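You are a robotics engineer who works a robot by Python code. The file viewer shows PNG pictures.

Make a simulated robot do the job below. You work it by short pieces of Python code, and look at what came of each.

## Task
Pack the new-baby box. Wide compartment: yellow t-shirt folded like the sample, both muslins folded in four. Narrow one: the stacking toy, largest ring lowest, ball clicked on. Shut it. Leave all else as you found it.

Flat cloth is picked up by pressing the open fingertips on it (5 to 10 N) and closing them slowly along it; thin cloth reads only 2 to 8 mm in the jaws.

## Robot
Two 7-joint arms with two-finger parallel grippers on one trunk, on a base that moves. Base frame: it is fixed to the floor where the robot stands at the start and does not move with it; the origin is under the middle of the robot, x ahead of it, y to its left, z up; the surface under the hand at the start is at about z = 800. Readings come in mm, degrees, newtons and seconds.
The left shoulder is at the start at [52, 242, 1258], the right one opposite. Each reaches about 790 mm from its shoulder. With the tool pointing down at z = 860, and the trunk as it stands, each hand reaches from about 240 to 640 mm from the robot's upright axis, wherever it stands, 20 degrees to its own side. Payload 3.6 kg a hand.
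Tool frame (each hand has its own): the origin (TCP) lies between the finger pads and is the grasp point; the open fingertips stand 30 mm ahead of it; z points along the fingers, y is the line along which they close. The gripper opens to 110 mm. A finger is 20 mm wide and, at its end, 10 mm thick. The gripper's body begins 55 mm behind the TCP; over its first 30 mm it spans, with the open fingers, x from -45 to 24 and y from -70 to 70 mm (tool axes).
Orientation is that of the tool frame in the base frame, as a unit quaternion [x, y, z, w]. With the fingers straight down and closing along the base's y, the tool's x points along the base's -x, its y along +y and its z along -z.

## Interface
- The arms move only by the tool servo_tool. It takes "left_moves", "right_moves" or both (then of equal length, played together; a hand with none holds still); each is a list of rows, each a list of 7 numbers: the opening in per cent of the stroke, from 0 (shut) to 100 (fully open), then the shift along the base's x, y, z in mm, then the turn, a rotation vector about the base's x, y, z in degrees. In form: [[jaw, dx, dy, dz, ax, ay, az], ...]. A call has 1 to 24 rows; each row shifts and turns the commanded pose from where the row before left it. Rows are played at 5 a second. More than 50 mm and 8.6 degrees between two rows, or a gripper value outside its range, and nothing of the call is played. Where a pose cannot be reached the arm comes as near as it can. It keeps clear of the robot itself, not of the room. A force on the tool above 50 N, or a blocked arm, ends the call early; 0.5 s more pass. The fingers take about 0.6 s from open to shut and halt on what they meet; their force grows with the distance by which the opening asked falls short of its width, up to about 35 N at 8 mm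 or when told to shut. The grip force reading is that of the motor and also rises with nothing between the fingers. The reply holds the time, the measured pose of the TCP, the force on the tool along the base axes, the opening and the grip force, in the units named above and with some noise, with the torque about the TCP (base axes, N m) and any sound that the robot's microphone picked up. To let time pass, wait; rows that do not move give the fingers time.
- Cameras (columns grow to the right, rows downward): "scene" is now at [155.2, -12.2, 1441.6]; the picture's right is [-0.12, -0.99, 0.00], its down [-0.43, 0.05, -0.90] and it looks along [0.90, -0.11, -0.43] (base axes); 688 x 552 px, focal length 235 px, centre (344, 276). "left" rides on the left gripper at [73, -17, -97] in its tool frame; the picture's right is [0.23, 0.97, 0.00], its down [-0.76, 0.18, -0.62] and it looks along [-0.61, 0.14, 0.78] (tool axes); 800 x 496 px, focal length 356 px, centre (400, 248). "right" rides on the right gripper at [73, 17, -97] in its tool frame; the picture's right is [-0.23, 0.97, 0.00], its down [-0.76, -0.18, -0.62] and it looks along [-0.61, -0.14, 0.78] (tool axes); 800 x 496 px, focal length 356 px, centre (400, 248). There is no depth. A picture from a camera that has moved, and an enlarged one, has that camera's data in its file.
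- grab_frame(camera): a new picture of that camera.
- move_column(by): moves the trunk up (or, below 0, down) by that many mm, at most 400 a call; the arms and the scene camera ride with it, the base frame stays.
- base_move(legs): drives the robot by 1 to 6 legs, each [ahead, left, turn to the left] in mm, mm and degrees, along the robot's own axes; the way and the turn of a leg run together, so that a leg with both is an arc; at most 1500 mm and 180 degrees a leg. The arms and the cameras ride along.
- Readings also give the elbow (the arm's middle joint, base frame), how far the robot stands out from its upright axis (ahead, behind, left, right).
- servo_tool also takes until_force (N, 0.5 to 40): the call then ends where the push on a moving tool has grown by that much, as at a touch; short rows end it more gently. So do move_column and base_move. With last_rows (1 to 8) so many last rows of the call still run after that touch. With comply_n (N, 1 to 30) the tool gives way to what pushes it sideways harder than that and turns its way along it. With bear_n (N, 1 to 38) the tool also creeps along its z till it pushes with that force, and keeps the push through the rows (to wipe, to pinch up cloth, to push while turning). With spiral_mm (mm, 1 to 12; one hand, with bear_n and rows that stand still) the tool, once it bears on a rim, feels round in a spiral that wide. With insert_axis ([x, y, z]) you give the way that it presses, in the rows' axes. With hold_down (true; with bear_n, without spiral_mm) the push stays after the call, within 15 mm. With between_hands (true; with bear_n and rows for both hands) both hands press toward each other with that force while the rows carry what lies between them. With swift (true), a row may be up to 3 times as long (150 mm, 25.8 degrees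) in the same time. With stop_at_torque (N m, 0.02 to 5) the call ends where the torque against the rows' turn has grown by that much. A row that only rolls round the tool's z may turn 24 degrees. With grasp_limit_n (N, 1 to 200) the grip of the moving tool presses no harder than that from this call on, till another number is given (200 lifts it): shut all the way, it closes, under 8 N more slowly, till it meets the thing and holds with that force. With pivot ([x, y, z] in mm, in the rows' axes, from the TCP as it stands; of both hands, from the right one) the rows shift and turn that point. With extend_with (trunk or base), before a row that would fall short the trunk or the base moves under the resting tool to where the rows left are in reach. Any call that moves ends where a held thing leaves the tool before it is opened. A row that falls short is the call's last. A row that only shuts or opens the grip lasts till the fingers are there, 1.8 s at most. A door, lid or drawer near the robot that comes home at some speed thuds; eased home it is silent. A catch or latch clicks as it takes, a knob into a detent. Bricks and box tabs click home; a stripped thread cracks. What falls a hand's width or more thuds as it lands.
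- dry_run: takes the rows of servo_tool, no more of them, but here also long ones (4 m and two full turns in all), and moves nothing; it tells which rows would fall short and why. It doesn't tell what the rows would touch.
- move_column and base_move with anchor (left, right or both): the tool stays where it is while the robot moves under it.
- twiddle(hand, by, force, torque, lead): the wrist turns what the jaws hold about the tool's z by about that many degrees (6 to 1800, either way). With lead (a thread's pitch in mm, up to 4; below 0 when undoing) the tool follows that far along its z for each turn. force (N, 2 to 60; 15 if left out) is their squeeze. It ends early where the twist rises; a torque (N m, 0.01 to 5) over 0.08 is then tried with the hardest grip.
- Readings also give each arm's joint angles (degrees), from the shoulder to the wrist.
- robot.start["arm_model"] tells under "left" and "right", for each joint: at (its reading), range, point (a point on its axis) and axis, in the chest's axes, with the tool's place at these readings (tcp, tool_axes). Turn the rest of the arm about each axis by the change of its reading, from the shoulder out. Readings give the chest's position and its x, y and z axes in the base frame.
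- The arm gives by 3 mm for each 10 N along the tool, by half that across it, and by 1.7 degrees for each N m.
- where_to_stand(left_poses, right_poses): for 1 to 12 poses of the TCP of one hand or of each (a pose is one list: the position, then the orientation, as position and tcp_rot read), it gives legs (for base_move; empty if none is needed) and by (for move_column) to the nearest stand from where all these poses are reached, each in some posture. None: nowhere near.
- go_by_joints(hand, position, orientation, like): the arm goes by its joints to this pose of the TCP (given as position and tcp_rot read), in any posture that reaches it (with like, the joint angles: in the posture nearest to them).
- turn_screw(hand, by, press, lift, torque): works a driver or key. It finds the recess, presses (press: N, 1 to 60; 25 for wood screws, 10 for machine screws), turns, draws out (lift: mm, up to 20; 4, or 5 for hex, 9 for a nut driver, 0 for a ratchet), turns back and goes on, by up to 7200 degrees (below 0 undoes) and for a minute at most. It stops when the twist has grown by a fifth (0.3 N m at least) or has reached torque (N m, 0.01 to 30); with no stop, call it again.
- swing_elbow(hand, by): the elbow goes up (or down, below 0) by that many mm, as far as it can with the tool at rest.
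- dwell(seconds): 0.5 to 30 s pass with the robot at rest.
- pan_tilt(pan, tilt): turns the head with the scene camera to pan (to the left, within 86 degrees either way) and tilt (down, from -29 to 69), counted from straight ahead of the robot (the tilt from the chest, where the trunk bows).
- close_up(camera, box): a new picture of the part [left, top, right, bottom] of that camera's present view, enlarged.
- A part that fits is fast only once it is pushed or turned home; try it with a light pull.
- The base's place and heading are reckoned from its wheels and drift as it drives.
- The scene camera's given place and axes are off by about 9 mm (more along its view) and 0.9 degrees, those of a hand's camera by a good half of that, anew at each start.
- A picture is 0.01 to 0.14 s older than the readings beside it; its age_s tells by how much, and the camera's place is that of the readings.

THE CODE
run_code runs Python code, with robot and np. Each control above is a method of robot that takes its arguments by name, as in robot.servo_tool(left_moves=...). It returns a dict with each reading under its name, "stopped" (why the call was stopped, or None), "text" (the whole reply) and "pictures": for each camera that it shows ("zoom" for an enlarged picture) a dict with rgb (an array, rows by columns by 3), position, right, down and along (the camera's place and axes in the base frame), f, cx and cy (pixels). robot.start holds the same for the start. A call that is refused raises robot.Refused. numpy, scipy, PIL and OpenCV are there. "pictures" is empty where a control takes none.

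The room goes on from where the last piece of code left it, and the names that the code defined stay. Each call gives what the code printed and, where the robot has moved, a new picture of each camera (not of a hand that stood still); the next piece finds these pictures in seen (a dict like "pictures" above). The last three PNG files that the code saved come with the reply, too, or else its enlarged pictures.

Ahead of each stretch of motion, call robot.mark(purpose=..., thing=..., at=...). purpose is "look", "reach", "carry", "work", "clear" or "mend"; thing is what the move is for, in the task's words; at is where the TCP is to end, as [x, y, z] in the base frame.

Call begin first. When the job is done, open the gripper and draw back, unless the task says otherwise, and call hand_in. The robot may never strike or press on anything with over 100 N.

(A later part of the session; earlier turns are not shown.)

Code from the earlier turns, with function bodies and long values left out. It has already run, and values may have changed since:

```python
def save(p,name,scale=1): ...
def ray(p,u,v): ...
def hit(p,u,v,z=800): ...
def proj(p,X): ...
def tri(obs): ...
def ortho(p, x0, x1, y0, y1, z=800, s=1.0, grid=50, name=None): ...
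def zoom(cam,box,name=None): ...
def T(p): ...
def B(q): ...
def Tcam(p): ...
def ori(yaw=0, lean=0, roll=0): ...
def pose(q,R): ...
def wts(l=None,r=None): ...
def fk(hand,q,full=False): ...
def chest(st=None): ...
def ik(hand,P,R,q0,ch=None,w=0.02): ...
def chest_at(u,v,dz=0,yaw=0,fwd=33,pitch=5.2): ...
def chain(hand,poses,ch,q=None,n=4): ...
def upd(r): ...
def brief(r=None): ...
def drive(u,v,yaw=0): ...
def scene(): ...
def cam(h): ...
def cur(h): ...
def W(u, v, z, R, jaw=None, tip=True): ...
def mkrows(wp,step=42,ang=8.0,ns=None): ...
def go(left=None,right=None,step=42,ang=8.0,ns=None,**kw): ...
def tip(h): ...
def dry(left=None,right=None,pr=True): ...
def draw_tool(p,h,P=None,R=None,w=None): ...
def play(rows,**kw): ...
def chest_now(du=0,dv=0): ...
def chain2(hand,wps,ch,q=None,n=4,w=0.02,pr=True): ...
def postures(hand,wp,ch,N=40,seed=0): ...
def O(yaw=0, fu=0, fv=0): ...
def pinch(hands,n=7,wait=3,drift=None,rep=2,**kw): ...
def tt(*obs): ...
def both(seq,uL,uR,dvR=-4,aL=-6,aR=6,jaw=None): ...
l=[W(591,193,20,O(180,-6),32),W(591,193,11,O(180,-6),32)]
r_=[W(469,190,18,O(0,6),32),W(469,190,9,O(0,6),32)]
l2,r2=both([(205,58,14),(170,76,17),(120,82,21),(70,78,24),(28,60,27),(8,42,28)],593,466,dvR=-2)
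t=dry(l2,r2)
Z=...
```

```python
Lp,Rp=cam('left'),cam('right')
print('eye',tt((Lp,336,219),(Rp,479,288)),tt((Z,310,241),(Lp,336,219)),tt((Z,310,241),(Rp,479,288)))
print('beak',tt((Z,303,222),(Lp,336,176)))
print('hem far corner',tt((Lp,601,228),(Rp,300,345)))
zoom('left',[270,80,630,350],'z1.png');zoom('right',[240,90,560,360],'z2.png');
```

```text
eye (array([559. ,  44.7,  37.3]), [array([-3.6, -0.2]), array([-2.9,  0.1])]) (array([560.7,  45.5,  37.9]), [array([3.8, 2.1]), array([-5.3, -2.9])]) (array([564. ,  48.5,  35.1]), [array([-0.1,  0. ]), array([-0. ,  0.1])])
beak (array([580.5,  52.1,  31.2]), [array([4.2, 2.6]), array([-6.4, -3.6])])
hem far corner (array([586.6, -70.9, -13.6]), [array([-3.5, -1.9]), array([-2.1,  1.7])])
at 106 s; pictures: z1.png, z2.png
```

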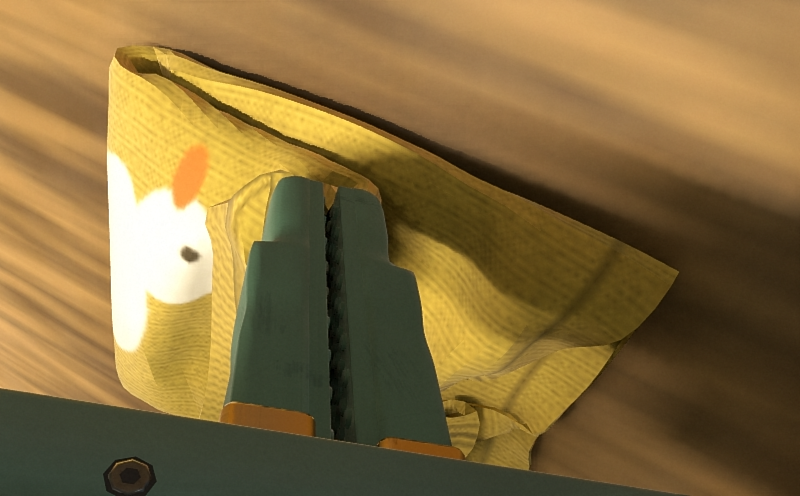

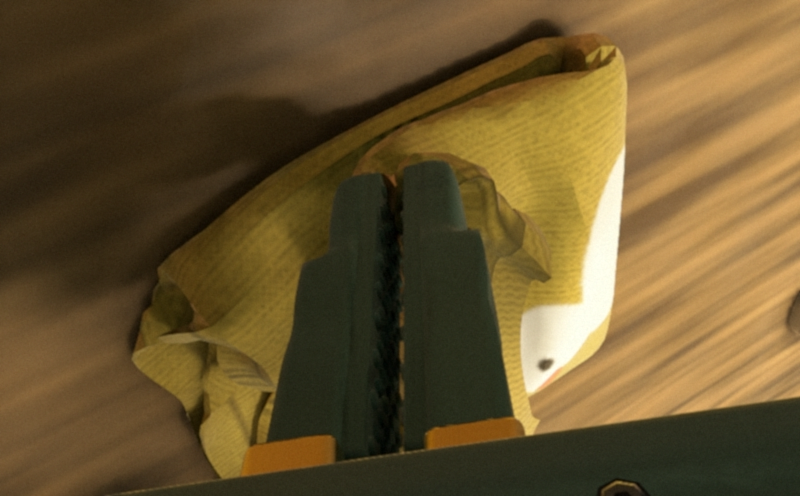

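```python
l2,r2=both([(8,34,28),(6,34,28)],593,466,dvR=-2);l2[1]=(l2[1][0],l2[1][1],24/1.1);r2[1]=(r2[1][0],r2[1][1],24/1.1)
l2+=[W(596,2,66,O(180,-7,16),20),W(592,45,75,O(180,-9,0),0)];r2+=[W(466,0,66,O(0,7,16),20),W(474,45,75,O(0,9,0),0)]
t=dry(l2,r2)
if 'every row' in t:
    robot.mark(purpose='clear',thing='yellow t-shirt',at=[float(x) for x in l2[-1][0]])
    go(l2,r2,step=[8,8,16,20],ns=[0,3,0,0]);brief()
    Z=zoom('scene',[270,250,430,360],'z1.png');zoom('left',[250,60,650,330],'z2.png');zoom('right',[180,60,580,330],'z3.png')
```

```text
every row is in reach
left T [597.5  46.8 904.2] z [-0.16 -0.   -0.99] x [ 0.99  0.   -0.16] w 0.0 gf 27.2 F [-0.2, 0.1, -0.6] q [  99   12 -101   75 -111  100   30]
right T [469.   46.7 905. ] z [ 0.16  0.   -0.99] x [-0.99 -0.   -0.16] w 0.0 gf 1.6 F [-0.3, -0.2, 0.2] q [ 104    4 -105  107 -126   91 -102]
t 110.3 stopped: None base [73.2  4.4] 12.9 chest [ 139.7    4.2 1158.6] pitch 10.0
at 110 s; pictures: scene, right, left, z1.png, z2.png, z3.png
```

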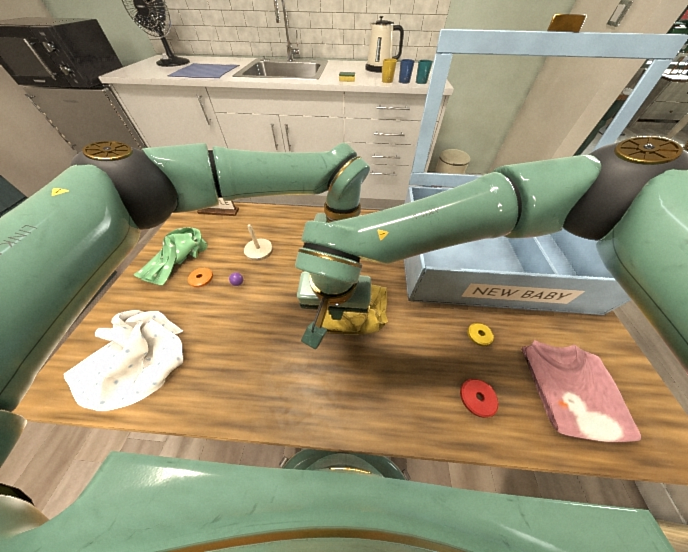

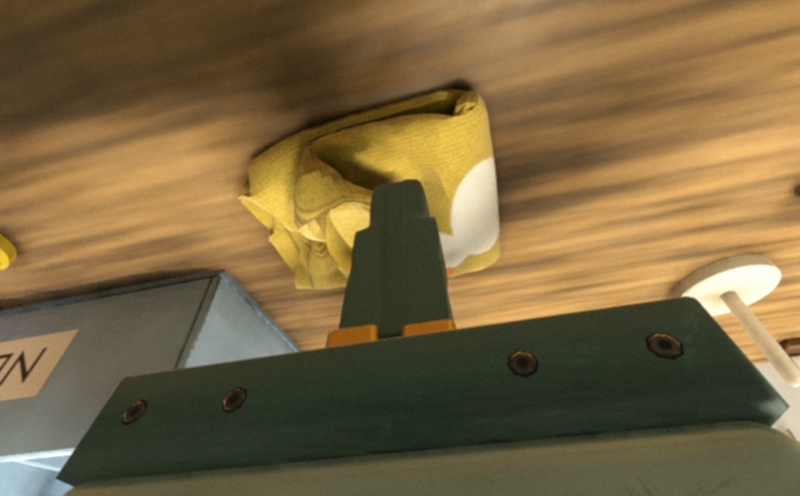

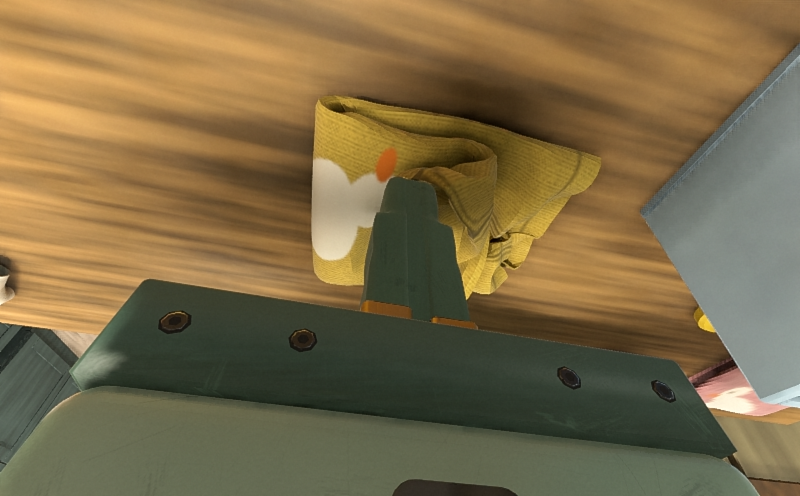

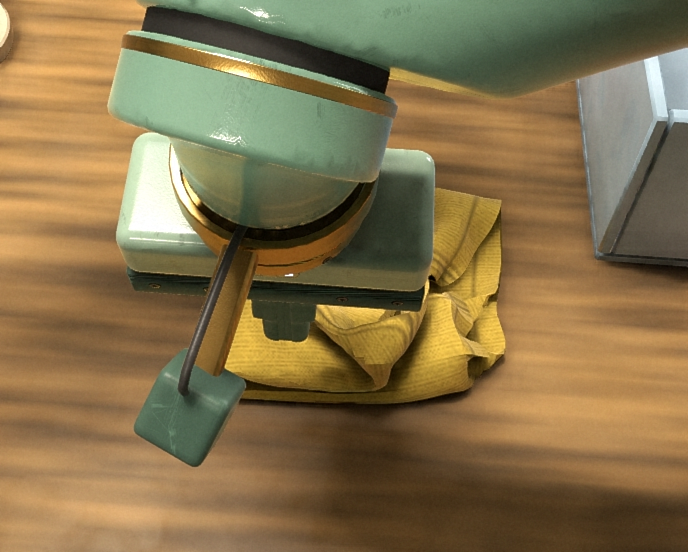

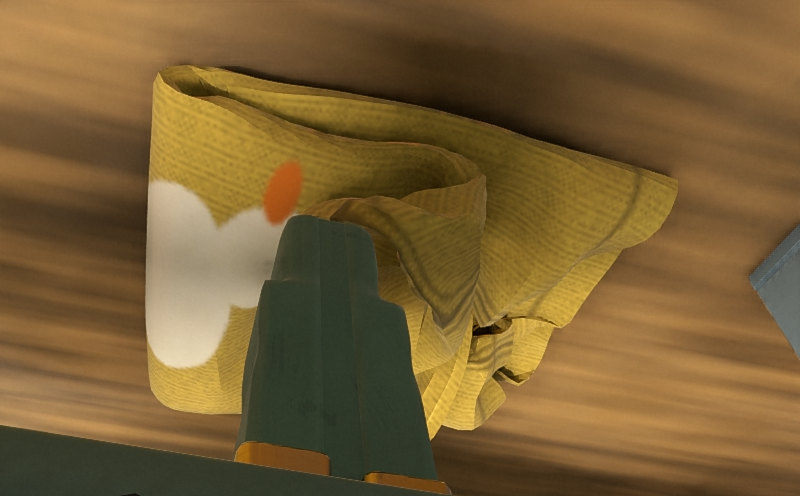

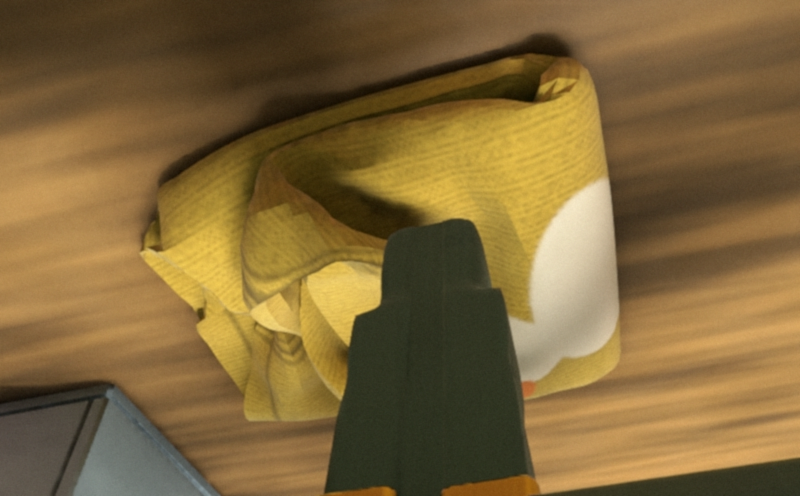

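```python
Lp,Rp=cam('left'),cam('right')
print('beak',tt((Lp,384,172),(Rp,450,272)))
print('duck far/fold',tt((Lp,314,158),(Rp,497,240)))
print('far fold corner top',T(hit(Lp,318,100,815)),'far hem',T(hit(Lp,601,157,802)),'near fold corner',T(hit(Rp,480,97,815)))
print('near curl tip',tt((Z,378,390),(Rp,303,150)))
print('tail near',tt((Z,316,320),(Rp,372,192)))
```

```text
beak (array([577.6,  56.7,  37. ]), [array([-6.7, -1.5]), array([-4.9,  1.1])])
duck far/fold (array([567.5,  93. ,  23.9]), [array([-4.3, -0.4]), array([-3.4,  0.2])])
far fold corner top [596.1  92.  815. ] far hem [595.3 -72.4 802. ] near fold corner [469.8  91.2 815. ]
near curl tip (array([464.6,   0.9,  33.3]), [array([-0.4, -3.2]), array([-1.6, -3.1])])
tail near (array([485.5,  32.3,  54.7]), [array([1.5, 2.9]), array([2.3, 2.3])])
at 110 s; pictures: none, as the robot has not moved
```

```python
seq=[(68,58,-6),(70,37,-10),(30,34,-14),(-20,30,-18),(-68,27,-20),(-72,50,-18)]
l2,r2=both(seq,579,483,dvR=0,aL=-11,aR=11,jaw=0)
l2+=[W(600,20,130,O(180,-5,0),30)];r2+=[W(470,-90,130,O(0,5,0),30)]
t=dry(l2,r2)
if 'every row' in t:
    robot.mark(purpose='work',thing='smooth the collar of the yellow t-shirt',at=[float(x) for x in l2[4][0]])
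    go(l2,r2,step=[18,14,16,16,16,20,32]);brief()
    Z=zoom('scene',[270,250,430,360],'z1.png');ortho(Tcam(Z),420,650,-130,150,z=820,s=3,name='o1.png');
```

```text
every row is in reach
left T [601.6  18.  960.7] z [-0.08 -0.   -1.  ] x [ 1.   -0.   -0.08] w 30.0 gf 0.1 F [0.1, 0.0, -0.8] q [ 106    9 -100   75 -110  102   32]
right T [467.9 -91.7 960. ] z [ 0.09 -0.   -1.  ] x [-1.    0.   -0.09] w 30.0 gf 0.0 F [-0.5, 0.1, -0.3] q [ 114   30 -106  126 -117   91 -113]
t 115.4 stopped: None base [73.2  4.4] 12.9 chest [ 139.2    3.4 1159.2] pitch 10.0
at 115 s; pictures: scene, right, left, z1.png, o1.png
```

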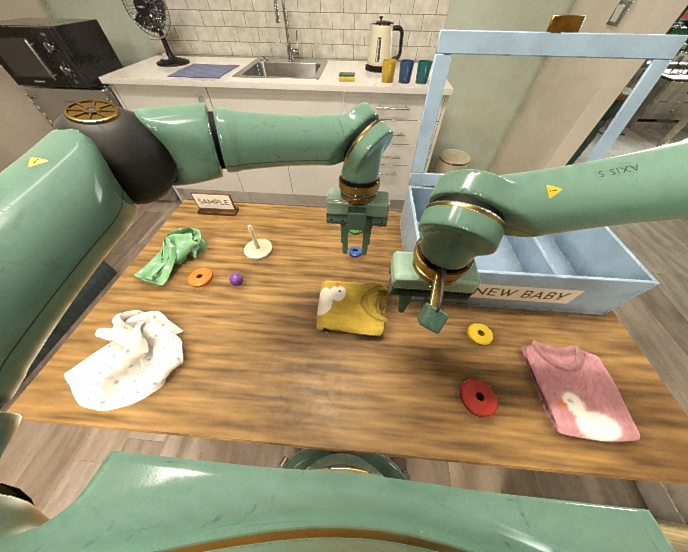

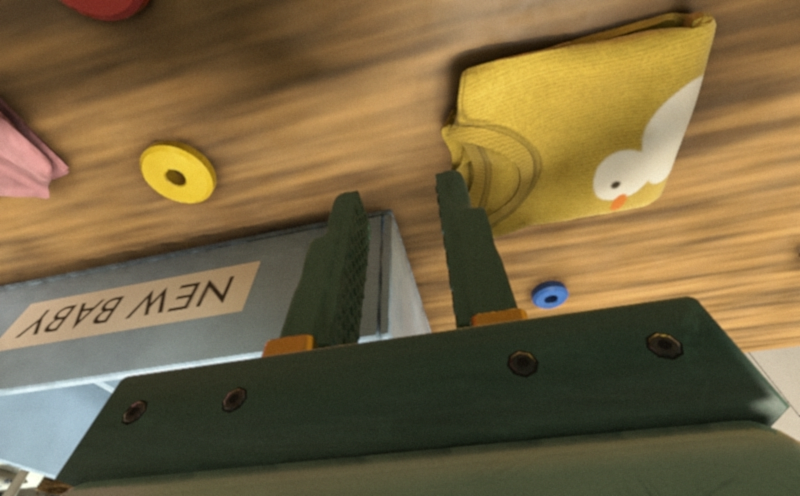

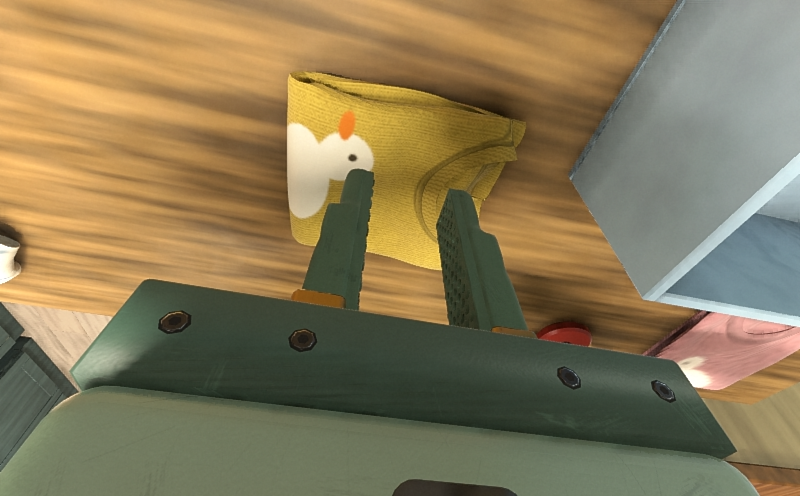

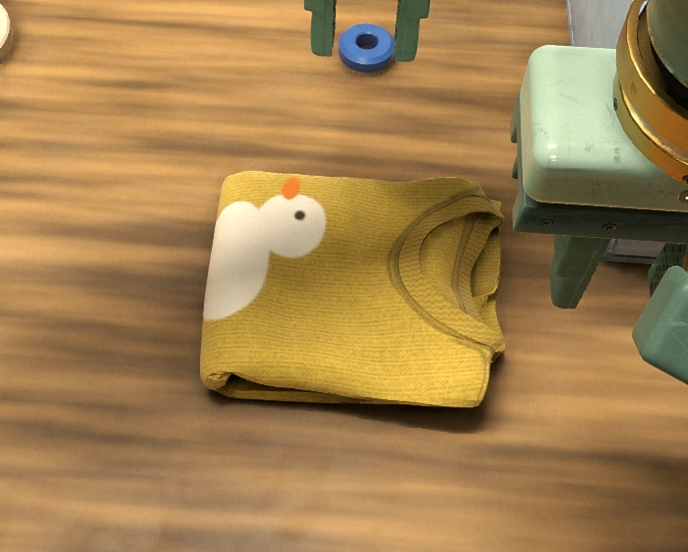

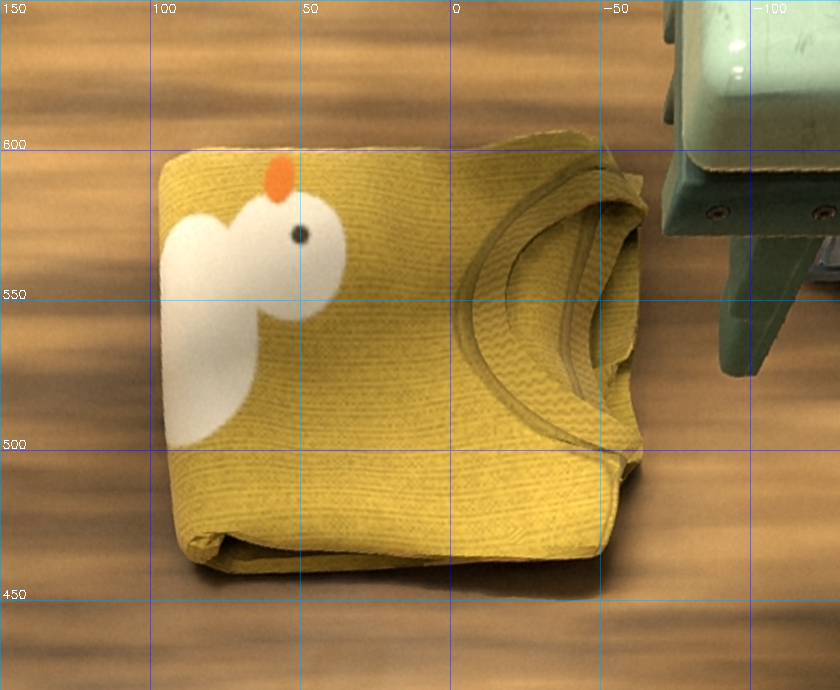

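```python
l=[W(560,190,160,O(150),30),W(470,330,200,O(110),30),W(450,350,200,O(100),30)]
r_=[W(490,-20,110,O(0,0,-3),42),W(525,60,70,O(0,0,-9),42),W(531,73,45,O(0,0,-11),42)]
t=dry(l,r_)
if 'every row' in t:
    robot.mark(purpose='reach',thing='folded yellow t-shirt',at=[float(x) for x in r_[-1][0]])
    go(l,r_,step=[40,36,16]);brief()
    Rp=cam('right');ortho(Tcam(Rp),440,620,0,140,z=813,s=3.5,grid=20,name='o1.png');
```

```text
every row is in reach
left T [ 449.5  350.7 1029.9] z [ 0. -0. -1.] x [ 0.18 -0.98  0.  ] w 30.0 gf 0.2 F [-0.1, 0.3, -0.6] q [ 135   79 -115  128 -117  115  -69]
right T [530.5  79.5 874.4] z [ 0.   -0.19 -0.98] x [-1. -0. -0.] w 42.9 gf 0.0 F [0.4, -0.2, -0.1] q [ 102  -12 -112   71 -111   96 -128]
t 118.3 stopped: None base [73.2  4.4] 12.9 chest [ 139.3    3.9 1158.8] pitch 10.0
at 118 s; pictures: scene, right, left, o1.png
```

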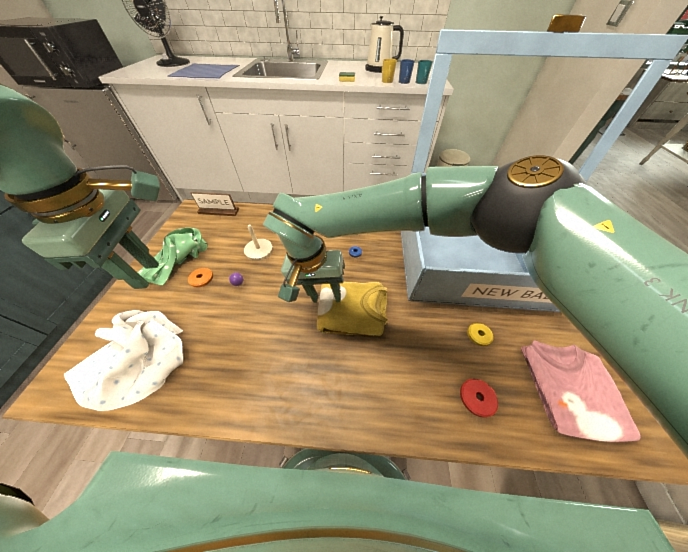

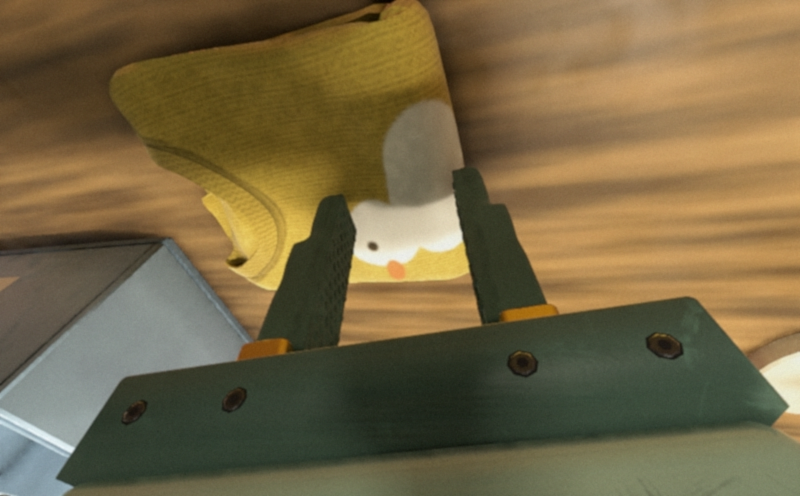

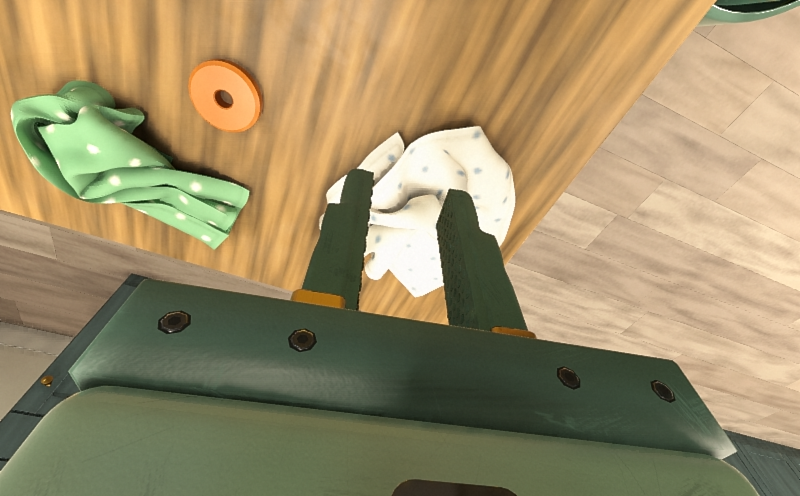

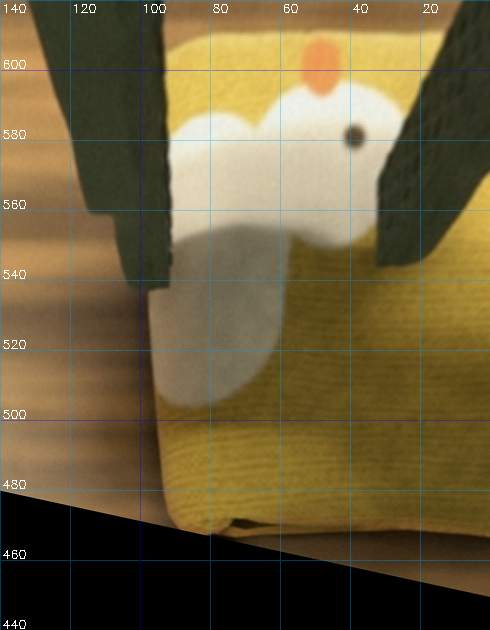

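```python
r_=[W(533,78,24,O(0,0,-11),42),W(533,78,11,O(0,0,-11),42)]
robot.mark(purpose='work',thing='grip the folded yellow t-shirt',at=[float(x) for x in W(533,60,6,O(0,0,-11))[0]])
go(None,r_,step=[12,7]);brief()
r=pinch(['right'],7,wait=5,drift={'right':[0,-20,0]});brief();print(tip('right'))
zoom('scene',[270,250,430,360],'z1.png');
```

```text
left T [ 450.3  350.9 1030.1] z [ 0. -0. -1.] x [ 0.18 -0.98  0.  ] w 30.0 gf 0.0 F [0.2, -0.1, -0.6] q [ 135   79 -115  128 -117  115  -69]
right T [532.9  83.9 840.2] z [ 0.   -0.19 -0.98] x [-1. -0.  0.] w 42.9 gf 0.0 F [0.1, -0.1, -0.1] q [  98  -14 -114   67 -112   94 -128]
t 120.1 stopped: None base [73.2  4.4] 12.9 chest [ 139.5    4.  1159.1] pitch 10.0
left T [ 449.9  351.  1030.3] z [ 0. -0. -1.] x [ 0.18 -0.98  0.  ] w 30.0 gf 0.1 F [-0.2, 0.5, -0.2] q [ 135   79 -115  128 -117  115  -69]
right T [532.1  63.4 833.7] z [ 0.   -0.19 -0.98] x [-1. -0. -0.] w 5.5 gf 32.1 F [-0.6, 2.2, 6.1] q [  98  -10 -115   72 -113   92 -126]
t 125.3 stopped: None base [73.2  4.4] 12.9 chest [ 139.     4.1 1159.2] pitch 10.0
[532.2  57.7   4.3]
at 125 s; pictures: scene, right, z1.png
```

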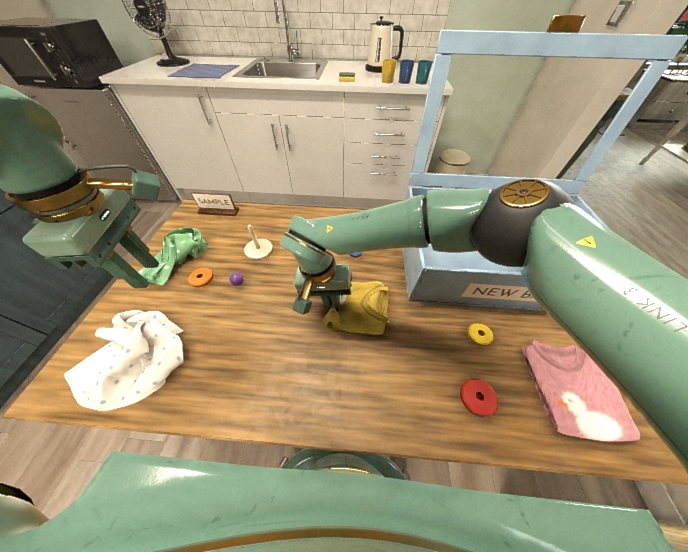

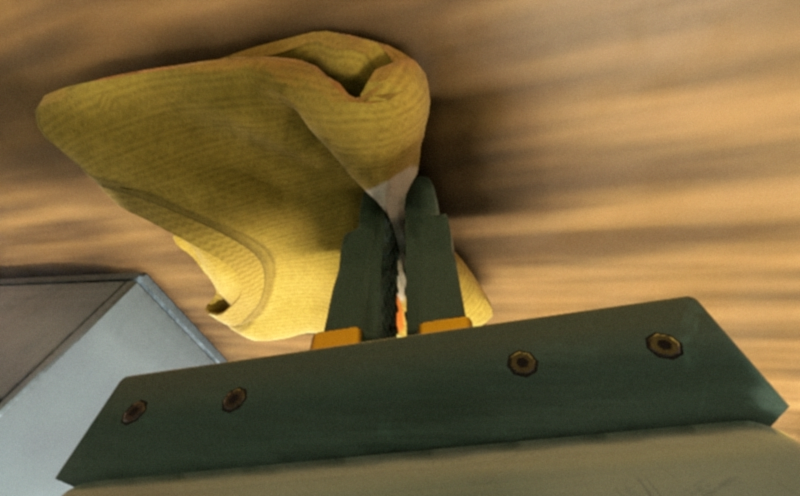

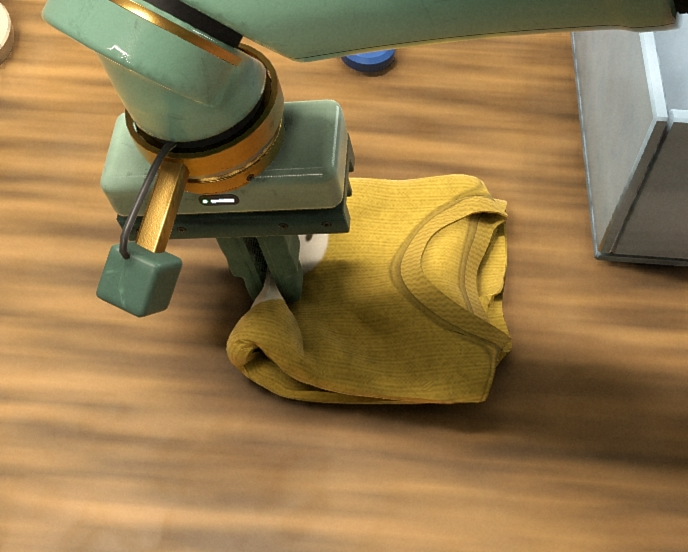

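```python
r_=[W(532,54,40,O(0,0,-10)),W(532,28,92,O(0,0,-7)),W(533,-15,135,O(0,0,-3)),W(540,-30,175,O(0,0,0))]
robot.mark(purpose='carry',thing='folded yellow t-shirt',at=[float(x) for x in W(655,-280,30,O(0,-8,-15))[0]])
go(None,r_,step=20);brief()
zoom('scene',[300,180,460,360],'z1.png');
```

```text
left T [ 450.3  350.7 1030.2] z [ 0. -0. -1.] x [ 0.18 -0.98  0.  ] w 30.0 gf 0.0 F [-0.2, 0.5, -0.4] q [ 135   79 -115  128 -117  115  -69]
right T [ 540.2  -31.1 1003.1] z [ 0.  0. -1.] x [-1.  0. -0.] w 5.5 gf 31.7 F [-0.1, -0.6, -0.5] q [ 117   18 -104   99 -104   95 -131]
t 128.1 stopped: None base [73.2  4.4] 12.9 chest [ 139.5    3.8 1159.1] pitch 10.0
at 128 s; pictures: scene, right, z1.png
```

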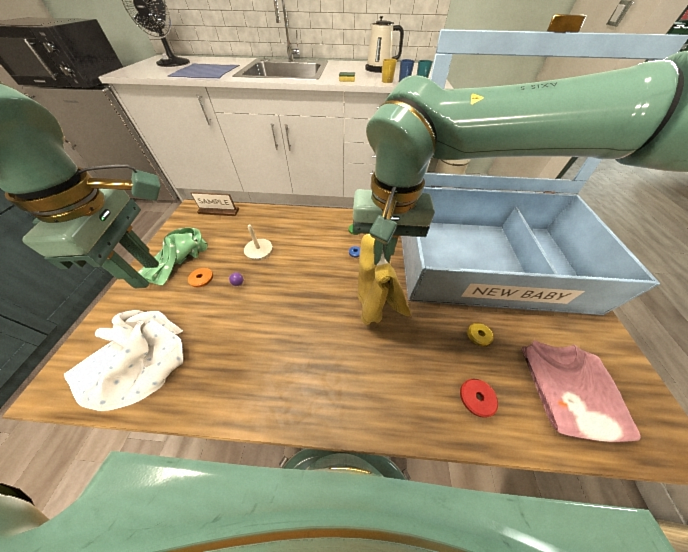

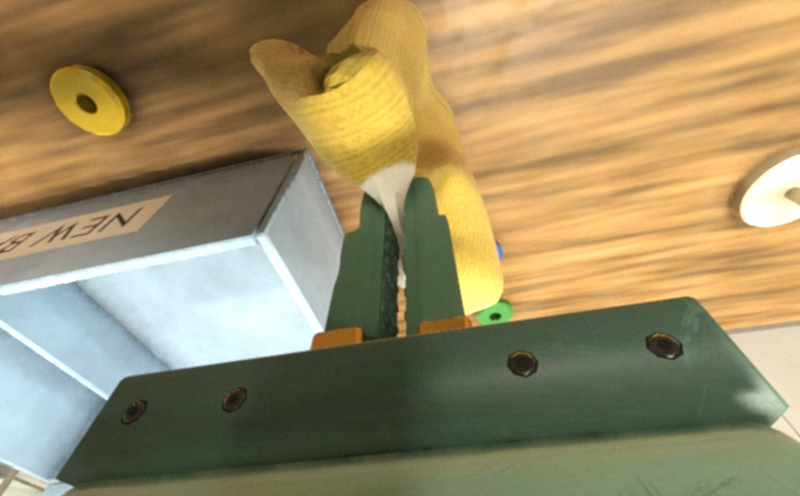

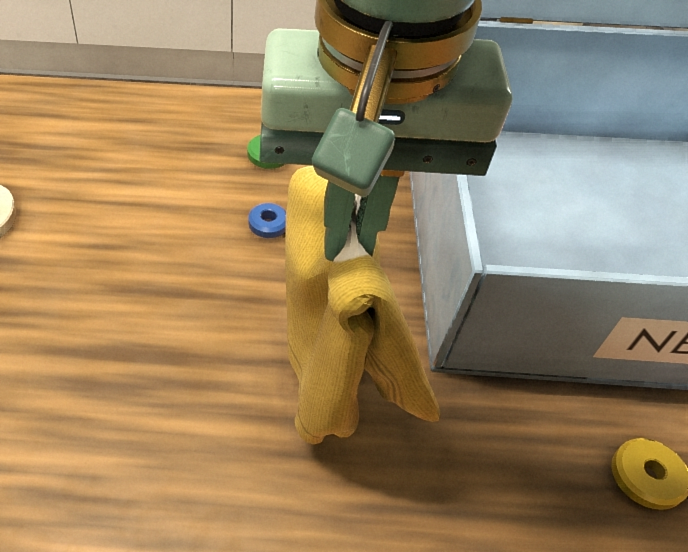

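```python
r_=[W(555,-45,250,O(0,0,0)),W(600,-130,290,O(0,0,0)),W(650,-290,290,O(0,0,0)),W(665,-370,270,O(0,0,0)),W(665,-388,215,O(0,0,0))]
r2=[W(665,-392,145,O(0,0,-3)),W(665,-350,110,O(0,-2,-10)),W(665,-305,70,O(0,-5,-18)),W(665,-278,34,O(0,-6,-24))]
t=dry(None,r_+r2)
if 'every row' in t:
    go(None,r_,step=[28,34,36,28,20]);brief()
    Z=zoom('scene',[400,130,620,320],'z1.png')
```

```text
right hand would fall short: row 3, 4, 5, 6, 7, 8 (row 3: joint 7 at its end; short by 75.0 mm and 1.0 degrees; another posture of the arm reaches the last pose)
at 130 s; pictures: scene
```

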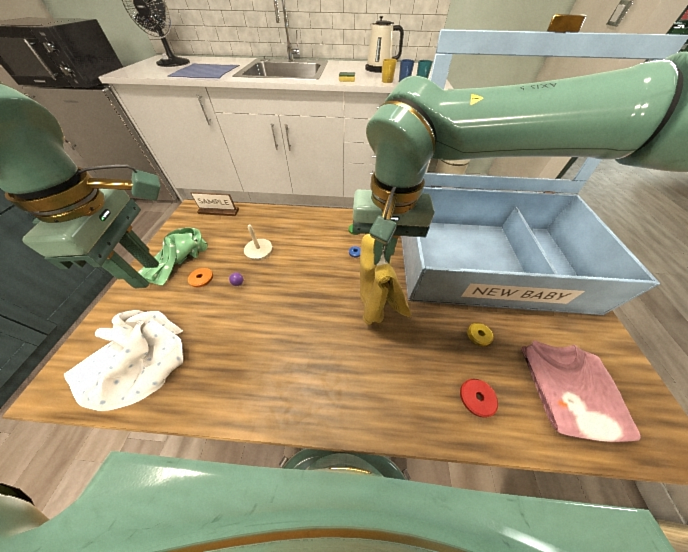

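```python
r=drive(160,4);brief()
r_=[W(625,-45,250,O(-15)),W(630,-130,290,O(-40)),W(630,-270,290,O(-70)),W(628,-350,270,O(-90)),W(626,-358,215,O(-90))]
r2=[W(620,-358,145,O(-90,-3)),W(662,-358,110,O(-90,-9)),W(707,-358,70,O(-90,-15)),W(735,-358,34,O(-90,-18))]
t=dry(None,r_+r2)
if 'every row' in t:
    go(None,r_,step=[28,34,36,28,20]);brief()
    Z=zoom('scene',[400,130,660,350],'z1.png')
```

```text
left T [ 534.9  351.7 1030.3] z [ 0. -0. -1.] x [ 0.18 -0.98  0.  ] w 30.0 gf 0.1 F [-0.1, 0.2, -0.4] q [ 135   79 -115  128 -117  115  -69]
right T [ 625.5  -30.2 1003. ] z [ 0.  0. -1.] x [-1. -0. -0.] w 5.5 gf 31.2 F [-0.2, -0.5, -0.6] q [ 117   18 -104   99 -104   95 -130]
t 132.3 stopped: None base [161.5   1.2] 13.4 chest [ 224.7    4.5 1159. ] pitch 10.0
every row is in reach
left T [ 535.1  351.7 1030.3] z [ 0. -0. -1.] x [ 0.18 -0.98  0.  ] w 30.0 gf 0.0 F [-0.6, 0.4, -0.4] q [ 135   79 -115  128 -117  115  -69]
right T [ 625.5 -358.  1044.7] z [ 0.  0. -1.] x [0. 1. 0.] w 4.7 gf 28.7 F [-0.4, 0.0, -0.1] q [ 130   66 -113  106 -113  111  -88]
t 136.5 stopped: None base [161.5   1.3] 13.4 chest [ 224.8    4.4 1159. ] pitch 10.0
at 137 s; pictures: scene, right, left, z1.png
```

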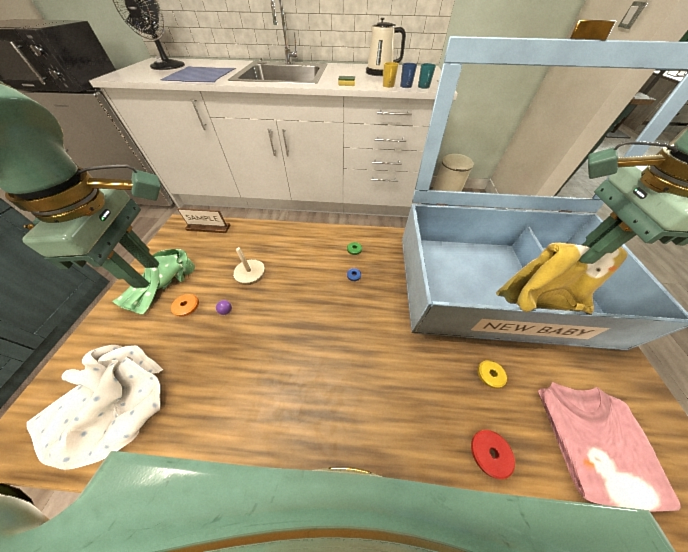

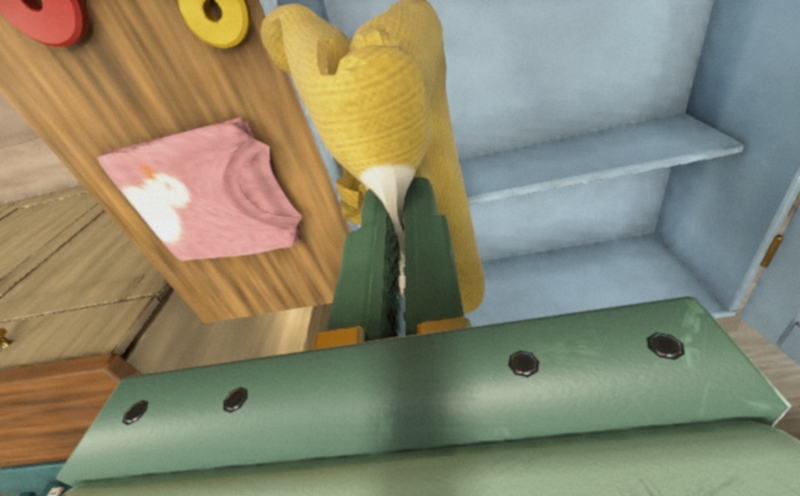

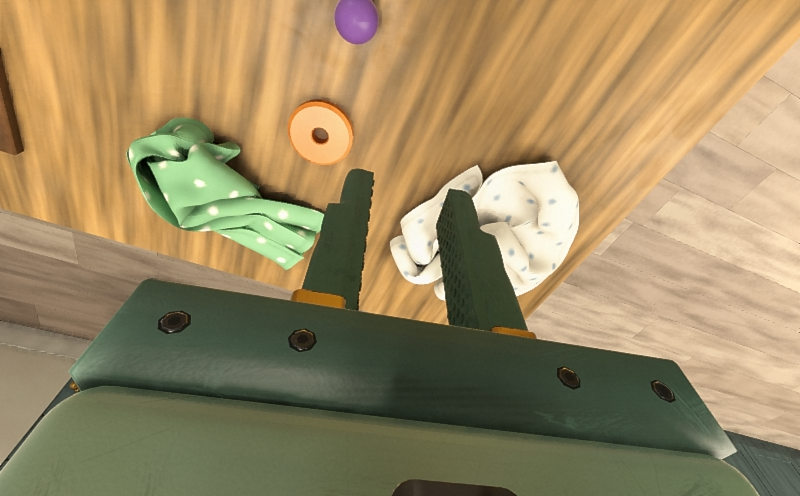

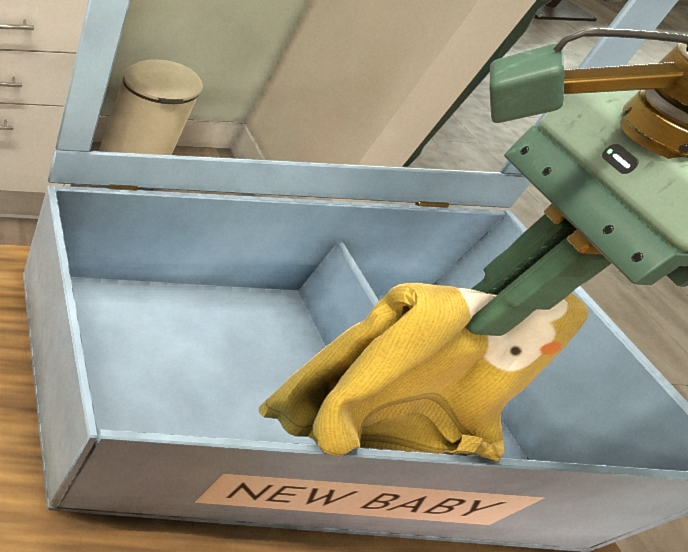

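```python
Rp=cam('right')
print('div foot back',tt((Rp,688,113),(Z,301,290)),T(hit(Rp,688,113,806)),T(hit(Rp,470,158,806)))
print('div top back',tt((Rp,742,149),(Z,342,243)))
print('narrow BR floor',T(hit(Rp,657,234,806)))
print('rim BR',tt((Rp,733,316),(Z,509,211)))
print('near-left corner of neck',tt((Rp,275,12),(Z,335,448)))
print('fold left end',tt((Rp,380,40),(Z,405,290)),'fold right end',tt((Rp,478,305),(Z,585,295)))
print('hem left',tt((Rp,425,2),(Z,262,412)))
print('FL rim',T(hit(Z,97,437,923)),'BL rim',T(hit(Z,50,186,923)),'FL foot',T(hit(Z,50,509,800)),'floor BL',T(hit(Z,72,278,806)))
```

```text
div foot back (array([ 895.8, -460.4,  -17.4]), [array([ 1.4, -1. ]), array([0.9, 0.7])]) [ 878.3 -449.7  806. ] [ 676.4 -448.1  806. ]
div top back (array([ 900.2, -469.1,   52.6]), [array([ 3. , -1.6]), array([1.5, 1.2])])
narrow BR floor [ 879.1 -592.4  806. ]
rim BR (array([ 877.1, -584.9,  127. ]), [array([ 0.3, -8.2]), array([10.5, -2.6])])
near-left corner of neck (array([ 575.4, -290.3,  130.1]), [array([-1.7,  5.5]), array([-4.2, -1.9])])
fold left end (array([ 633.1, -299.5,  228.7]), [array([ 0.2, -0.5]), array([0.3, 0. ])]) fold right end (array([ 650. , -426.3,  218.6]), [array([-0. ,  0.5]), array([-0.6,  0. ])])
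hem left (array([ 655.2, -306.1,   54.3]), [array([ 1.1, -2.1]), array([1.4, 0.9])])
FL rim [ 572.7 -128.6  923. ] BL rim [ 879.  -121.9  923. ] FL foot [ 571.4 -122.6  800. ] floor BL [ 867.8 -173.6  806. ]
at 139 s; pictures: none, as the robot has not moved
```

```python
r_=[W(650,-362,228,O(-90)),W(682,-367,222,O(-90)),W(680,-368,196,O(-90,-2)),W(640,-368,178,O(-90,-8))]
t=dry(None,r_)
if 'every row' in t:
    go(None,r_,step=14);brief()
    Z=zoom('scene',[400,170,660,360],'z1.png')
```

```text
every row is in reach
left T [ 535.3  351.7 1030.1] z [ 0. -0. -1.] x [ 0.18 -0.98  0.  ] w 30.0 gf 0.0 F [-0.1, 0.1, -0.3] q [ 135   79 -115  128 -117  115  -69]
right T [ 644.4 -367.4 1007.9] z [-0.15 -0.   -0.99] x [-0.  1. -0.] w 4.7 gf 29.1 F [0.4, -0.2, -0.5] q [ 124   60 -116   95 -111  112  -95]
t 141.3 stopped: None base [161.5   1.2] 13.4 chest [ 225.1    4.4 1158.9] pitch 10.0
at 141 s; pictures: scene, right, z1.png
```

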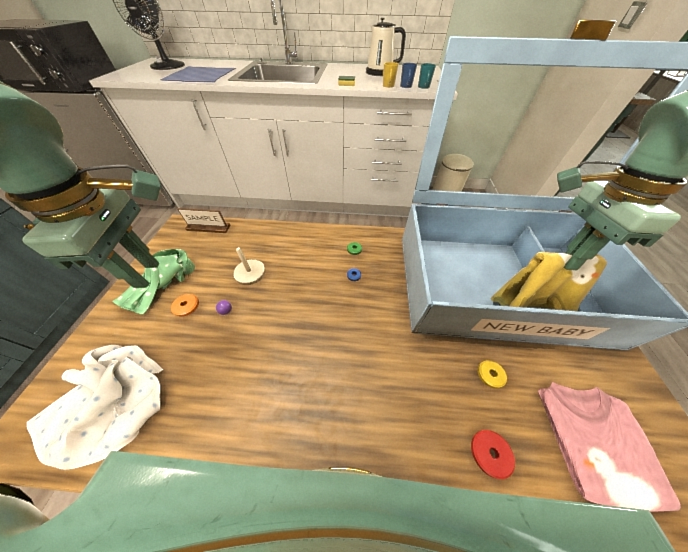

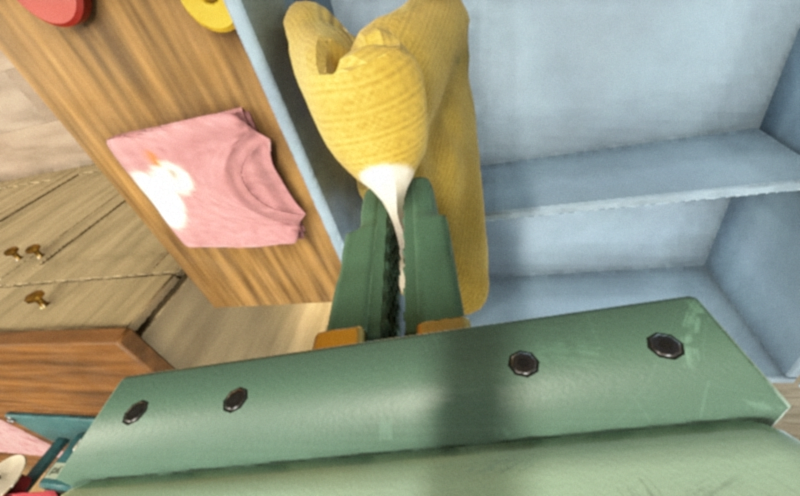

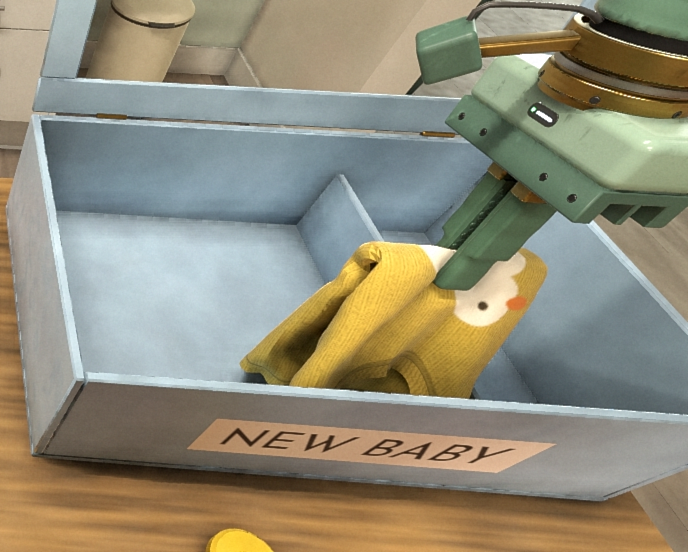

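```python
r_=[W(u,-367,z,O(-90,f)) for u,z,f in[(622,178,-12),(645,168,-14),(685,160,-14),(725,134,-13),(755,96,-12),(768,58,-11),(771,34,-11)]]
t=dry(None,r_)
if 'every row' in t:
    robot.mark(purpose='carry',thing='folded yellow t-shirt',at=[float(x) for x in r_[-1][0]])
    go(None,r_,step=[14,14,20,22,22,18,12]);brief()
    Z=zoom('scene',[400,170,660,360],'z1.png')
```

```text
every row is in reach
left T [ 535.3  351.7 1030.2] z [ 0. -0. -1.] x [ 0.18 -0.98  0.  ] w 30.0 gf 0.0 F [-0.1, 0.0, -0.7] q [ 135   79 -115  128 -117  115  -69]
right T [ 777.  -368.2  863.6] z [-0.19 -0.   -0.98] x [-0.  1. -0.] w 4.7 gf 28.4 F [0.4, 0.2, 0.4] q [  96   27 -113   33 -102  102 -119]
t 146.8 stopped: None base [161.5   1.3] 13.4 chest [ 225.     4.4 1159. ] pitch 10.0
at 147 s; pictures: scene, right, z1.png
```

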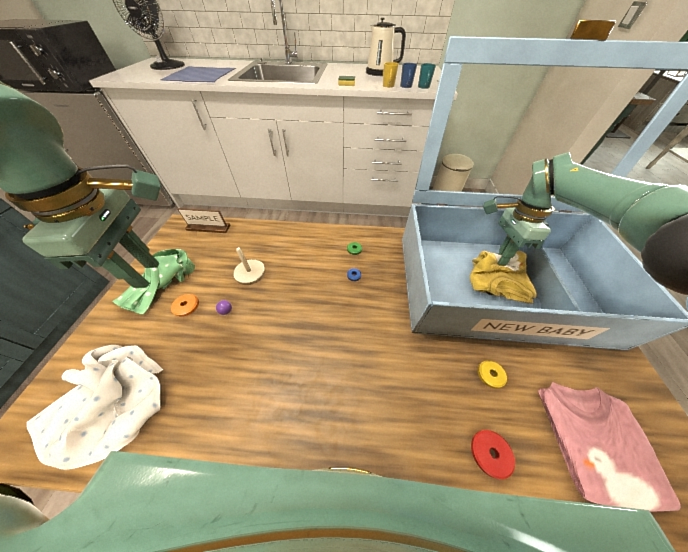

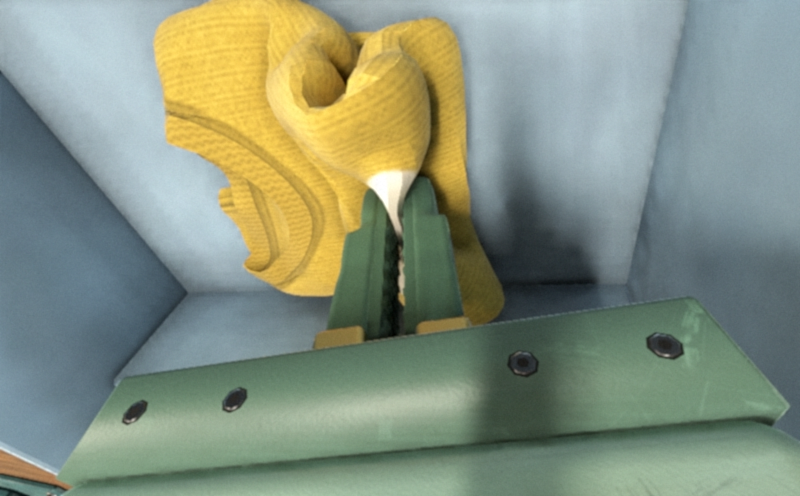

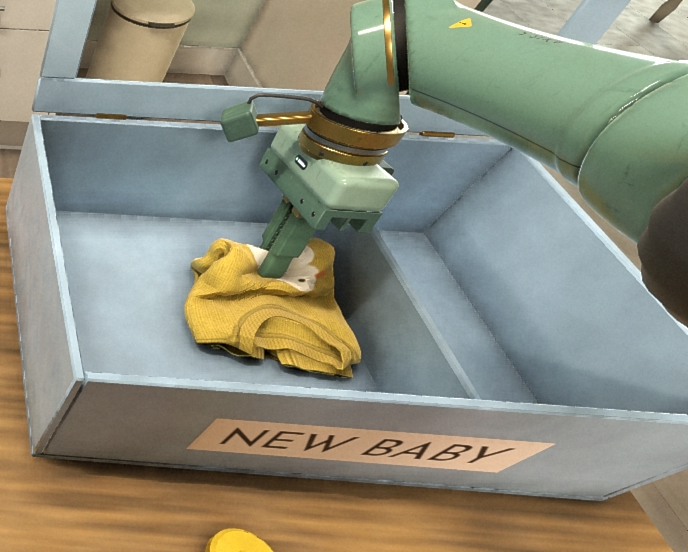

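```python
Rp=cam('right');ortho(Tcam(Rp),600,880,-480,-260,z=825,s=3,grid=20,name='o1.png');
ortho(Tcam(Z),600,880,-480,-260,z=825,s=3,grid=20,name='o2.png');
zoom('scene',[455,235,555,315],'z1.png');
```

```text
at 151 s; pictures: o1.png, o2.png, z1.png
```

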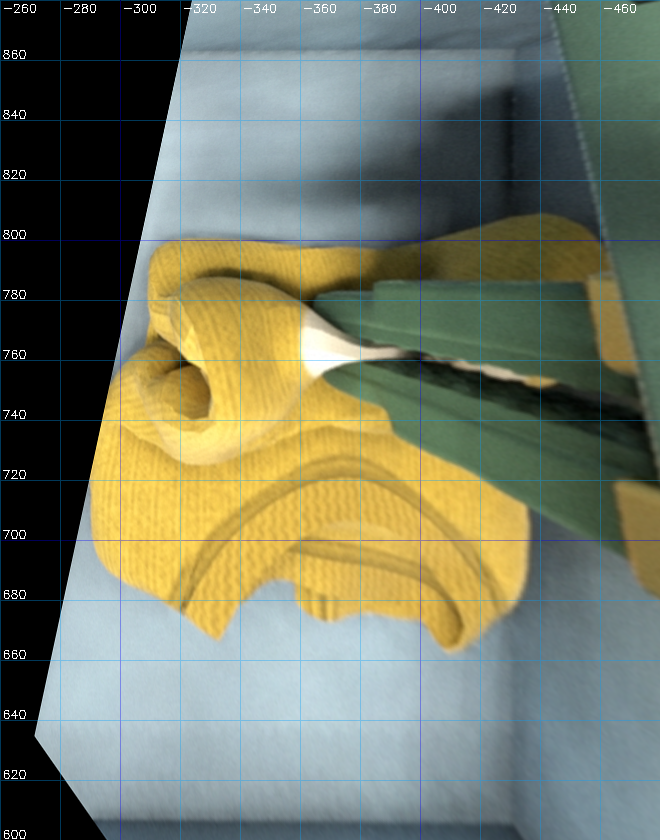

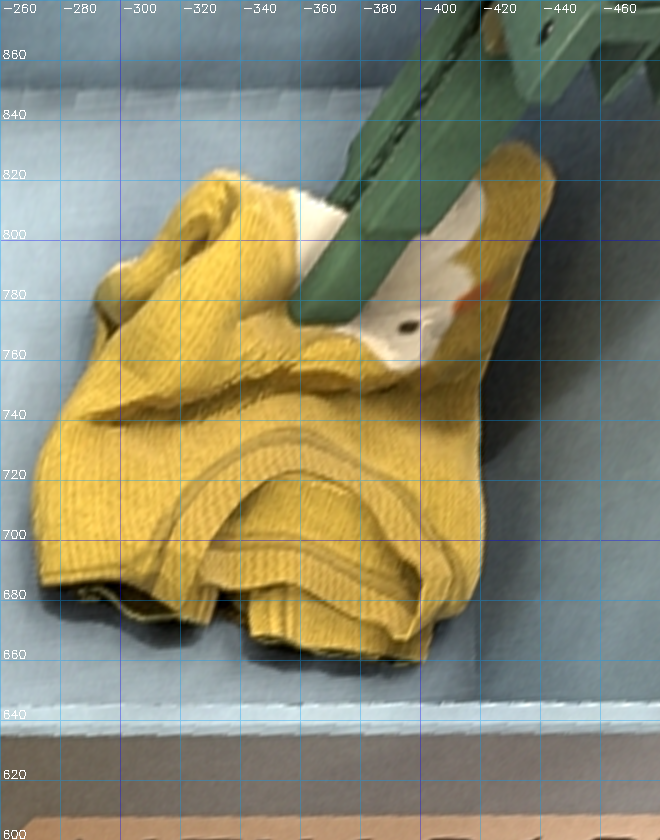

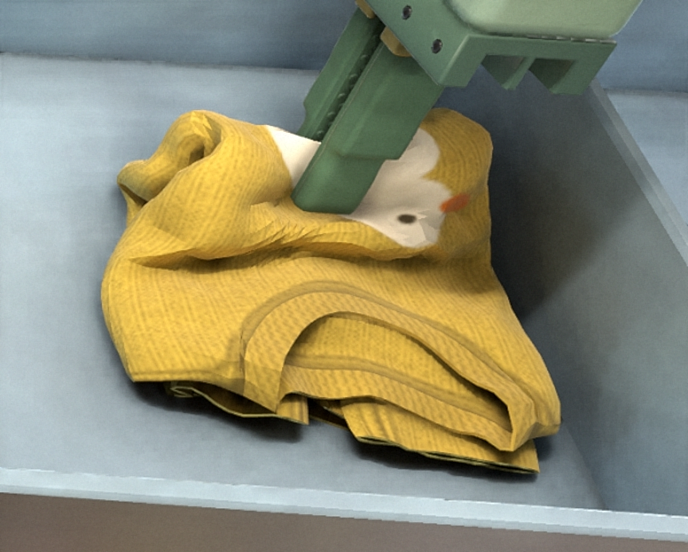

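```python
r_=[W(786,-364,34,O(-90,-4)),W(802,-362,30,O(-90,5))]
r2=[W(797,-362,30,O(-90,8),26),W(790,-362,66,O(-90,10),26),W(765,-362,84,O(-90,14),10)]
t=dry(None,r_+r2)
if 'every row' in t:
    go(None,r_,step=9)
    robot.mark(purpose='clear',thing='folded yellow t-shirt',at=[float(x) for x in r2[-1][0]])
    go(None,r2,step=[4,14,16],ns=[4,0,0]);brief()
    Z=zoom('scene',[455,235,555,315],'z1.png');Rp=cam('right');ortho(Tcam(Rp),600,880,-480,-260,z=830,s=3,grid=20,name='o1.png');
```

```text
every row is in reach
left T [ 535.   351.6 1030.3] z [ 0. -0. -1.] x [ 0.18 -0.98  0.  ] w 30.0 gf 0.1 F [0.0, 0.0, -0.5] q [ 135   79 -115  128 -117  115  -69]
right T [ 757.1 -363.   913.4] z [ 0.25 -0.   -0.97] x [-0.  1. -0.] w 9.8 gf 0.1 F [-0.5, -0.3, -0.1] q [ 105   54 -109   84 -114   75  -80]
t 157.7 stopped: None base [161.5   1.3] 13.4 chest [ 224.8    4.2 1158.9] pitch 10.0
at 158 s; pictures: scene, right, z1.png, o1.png
```

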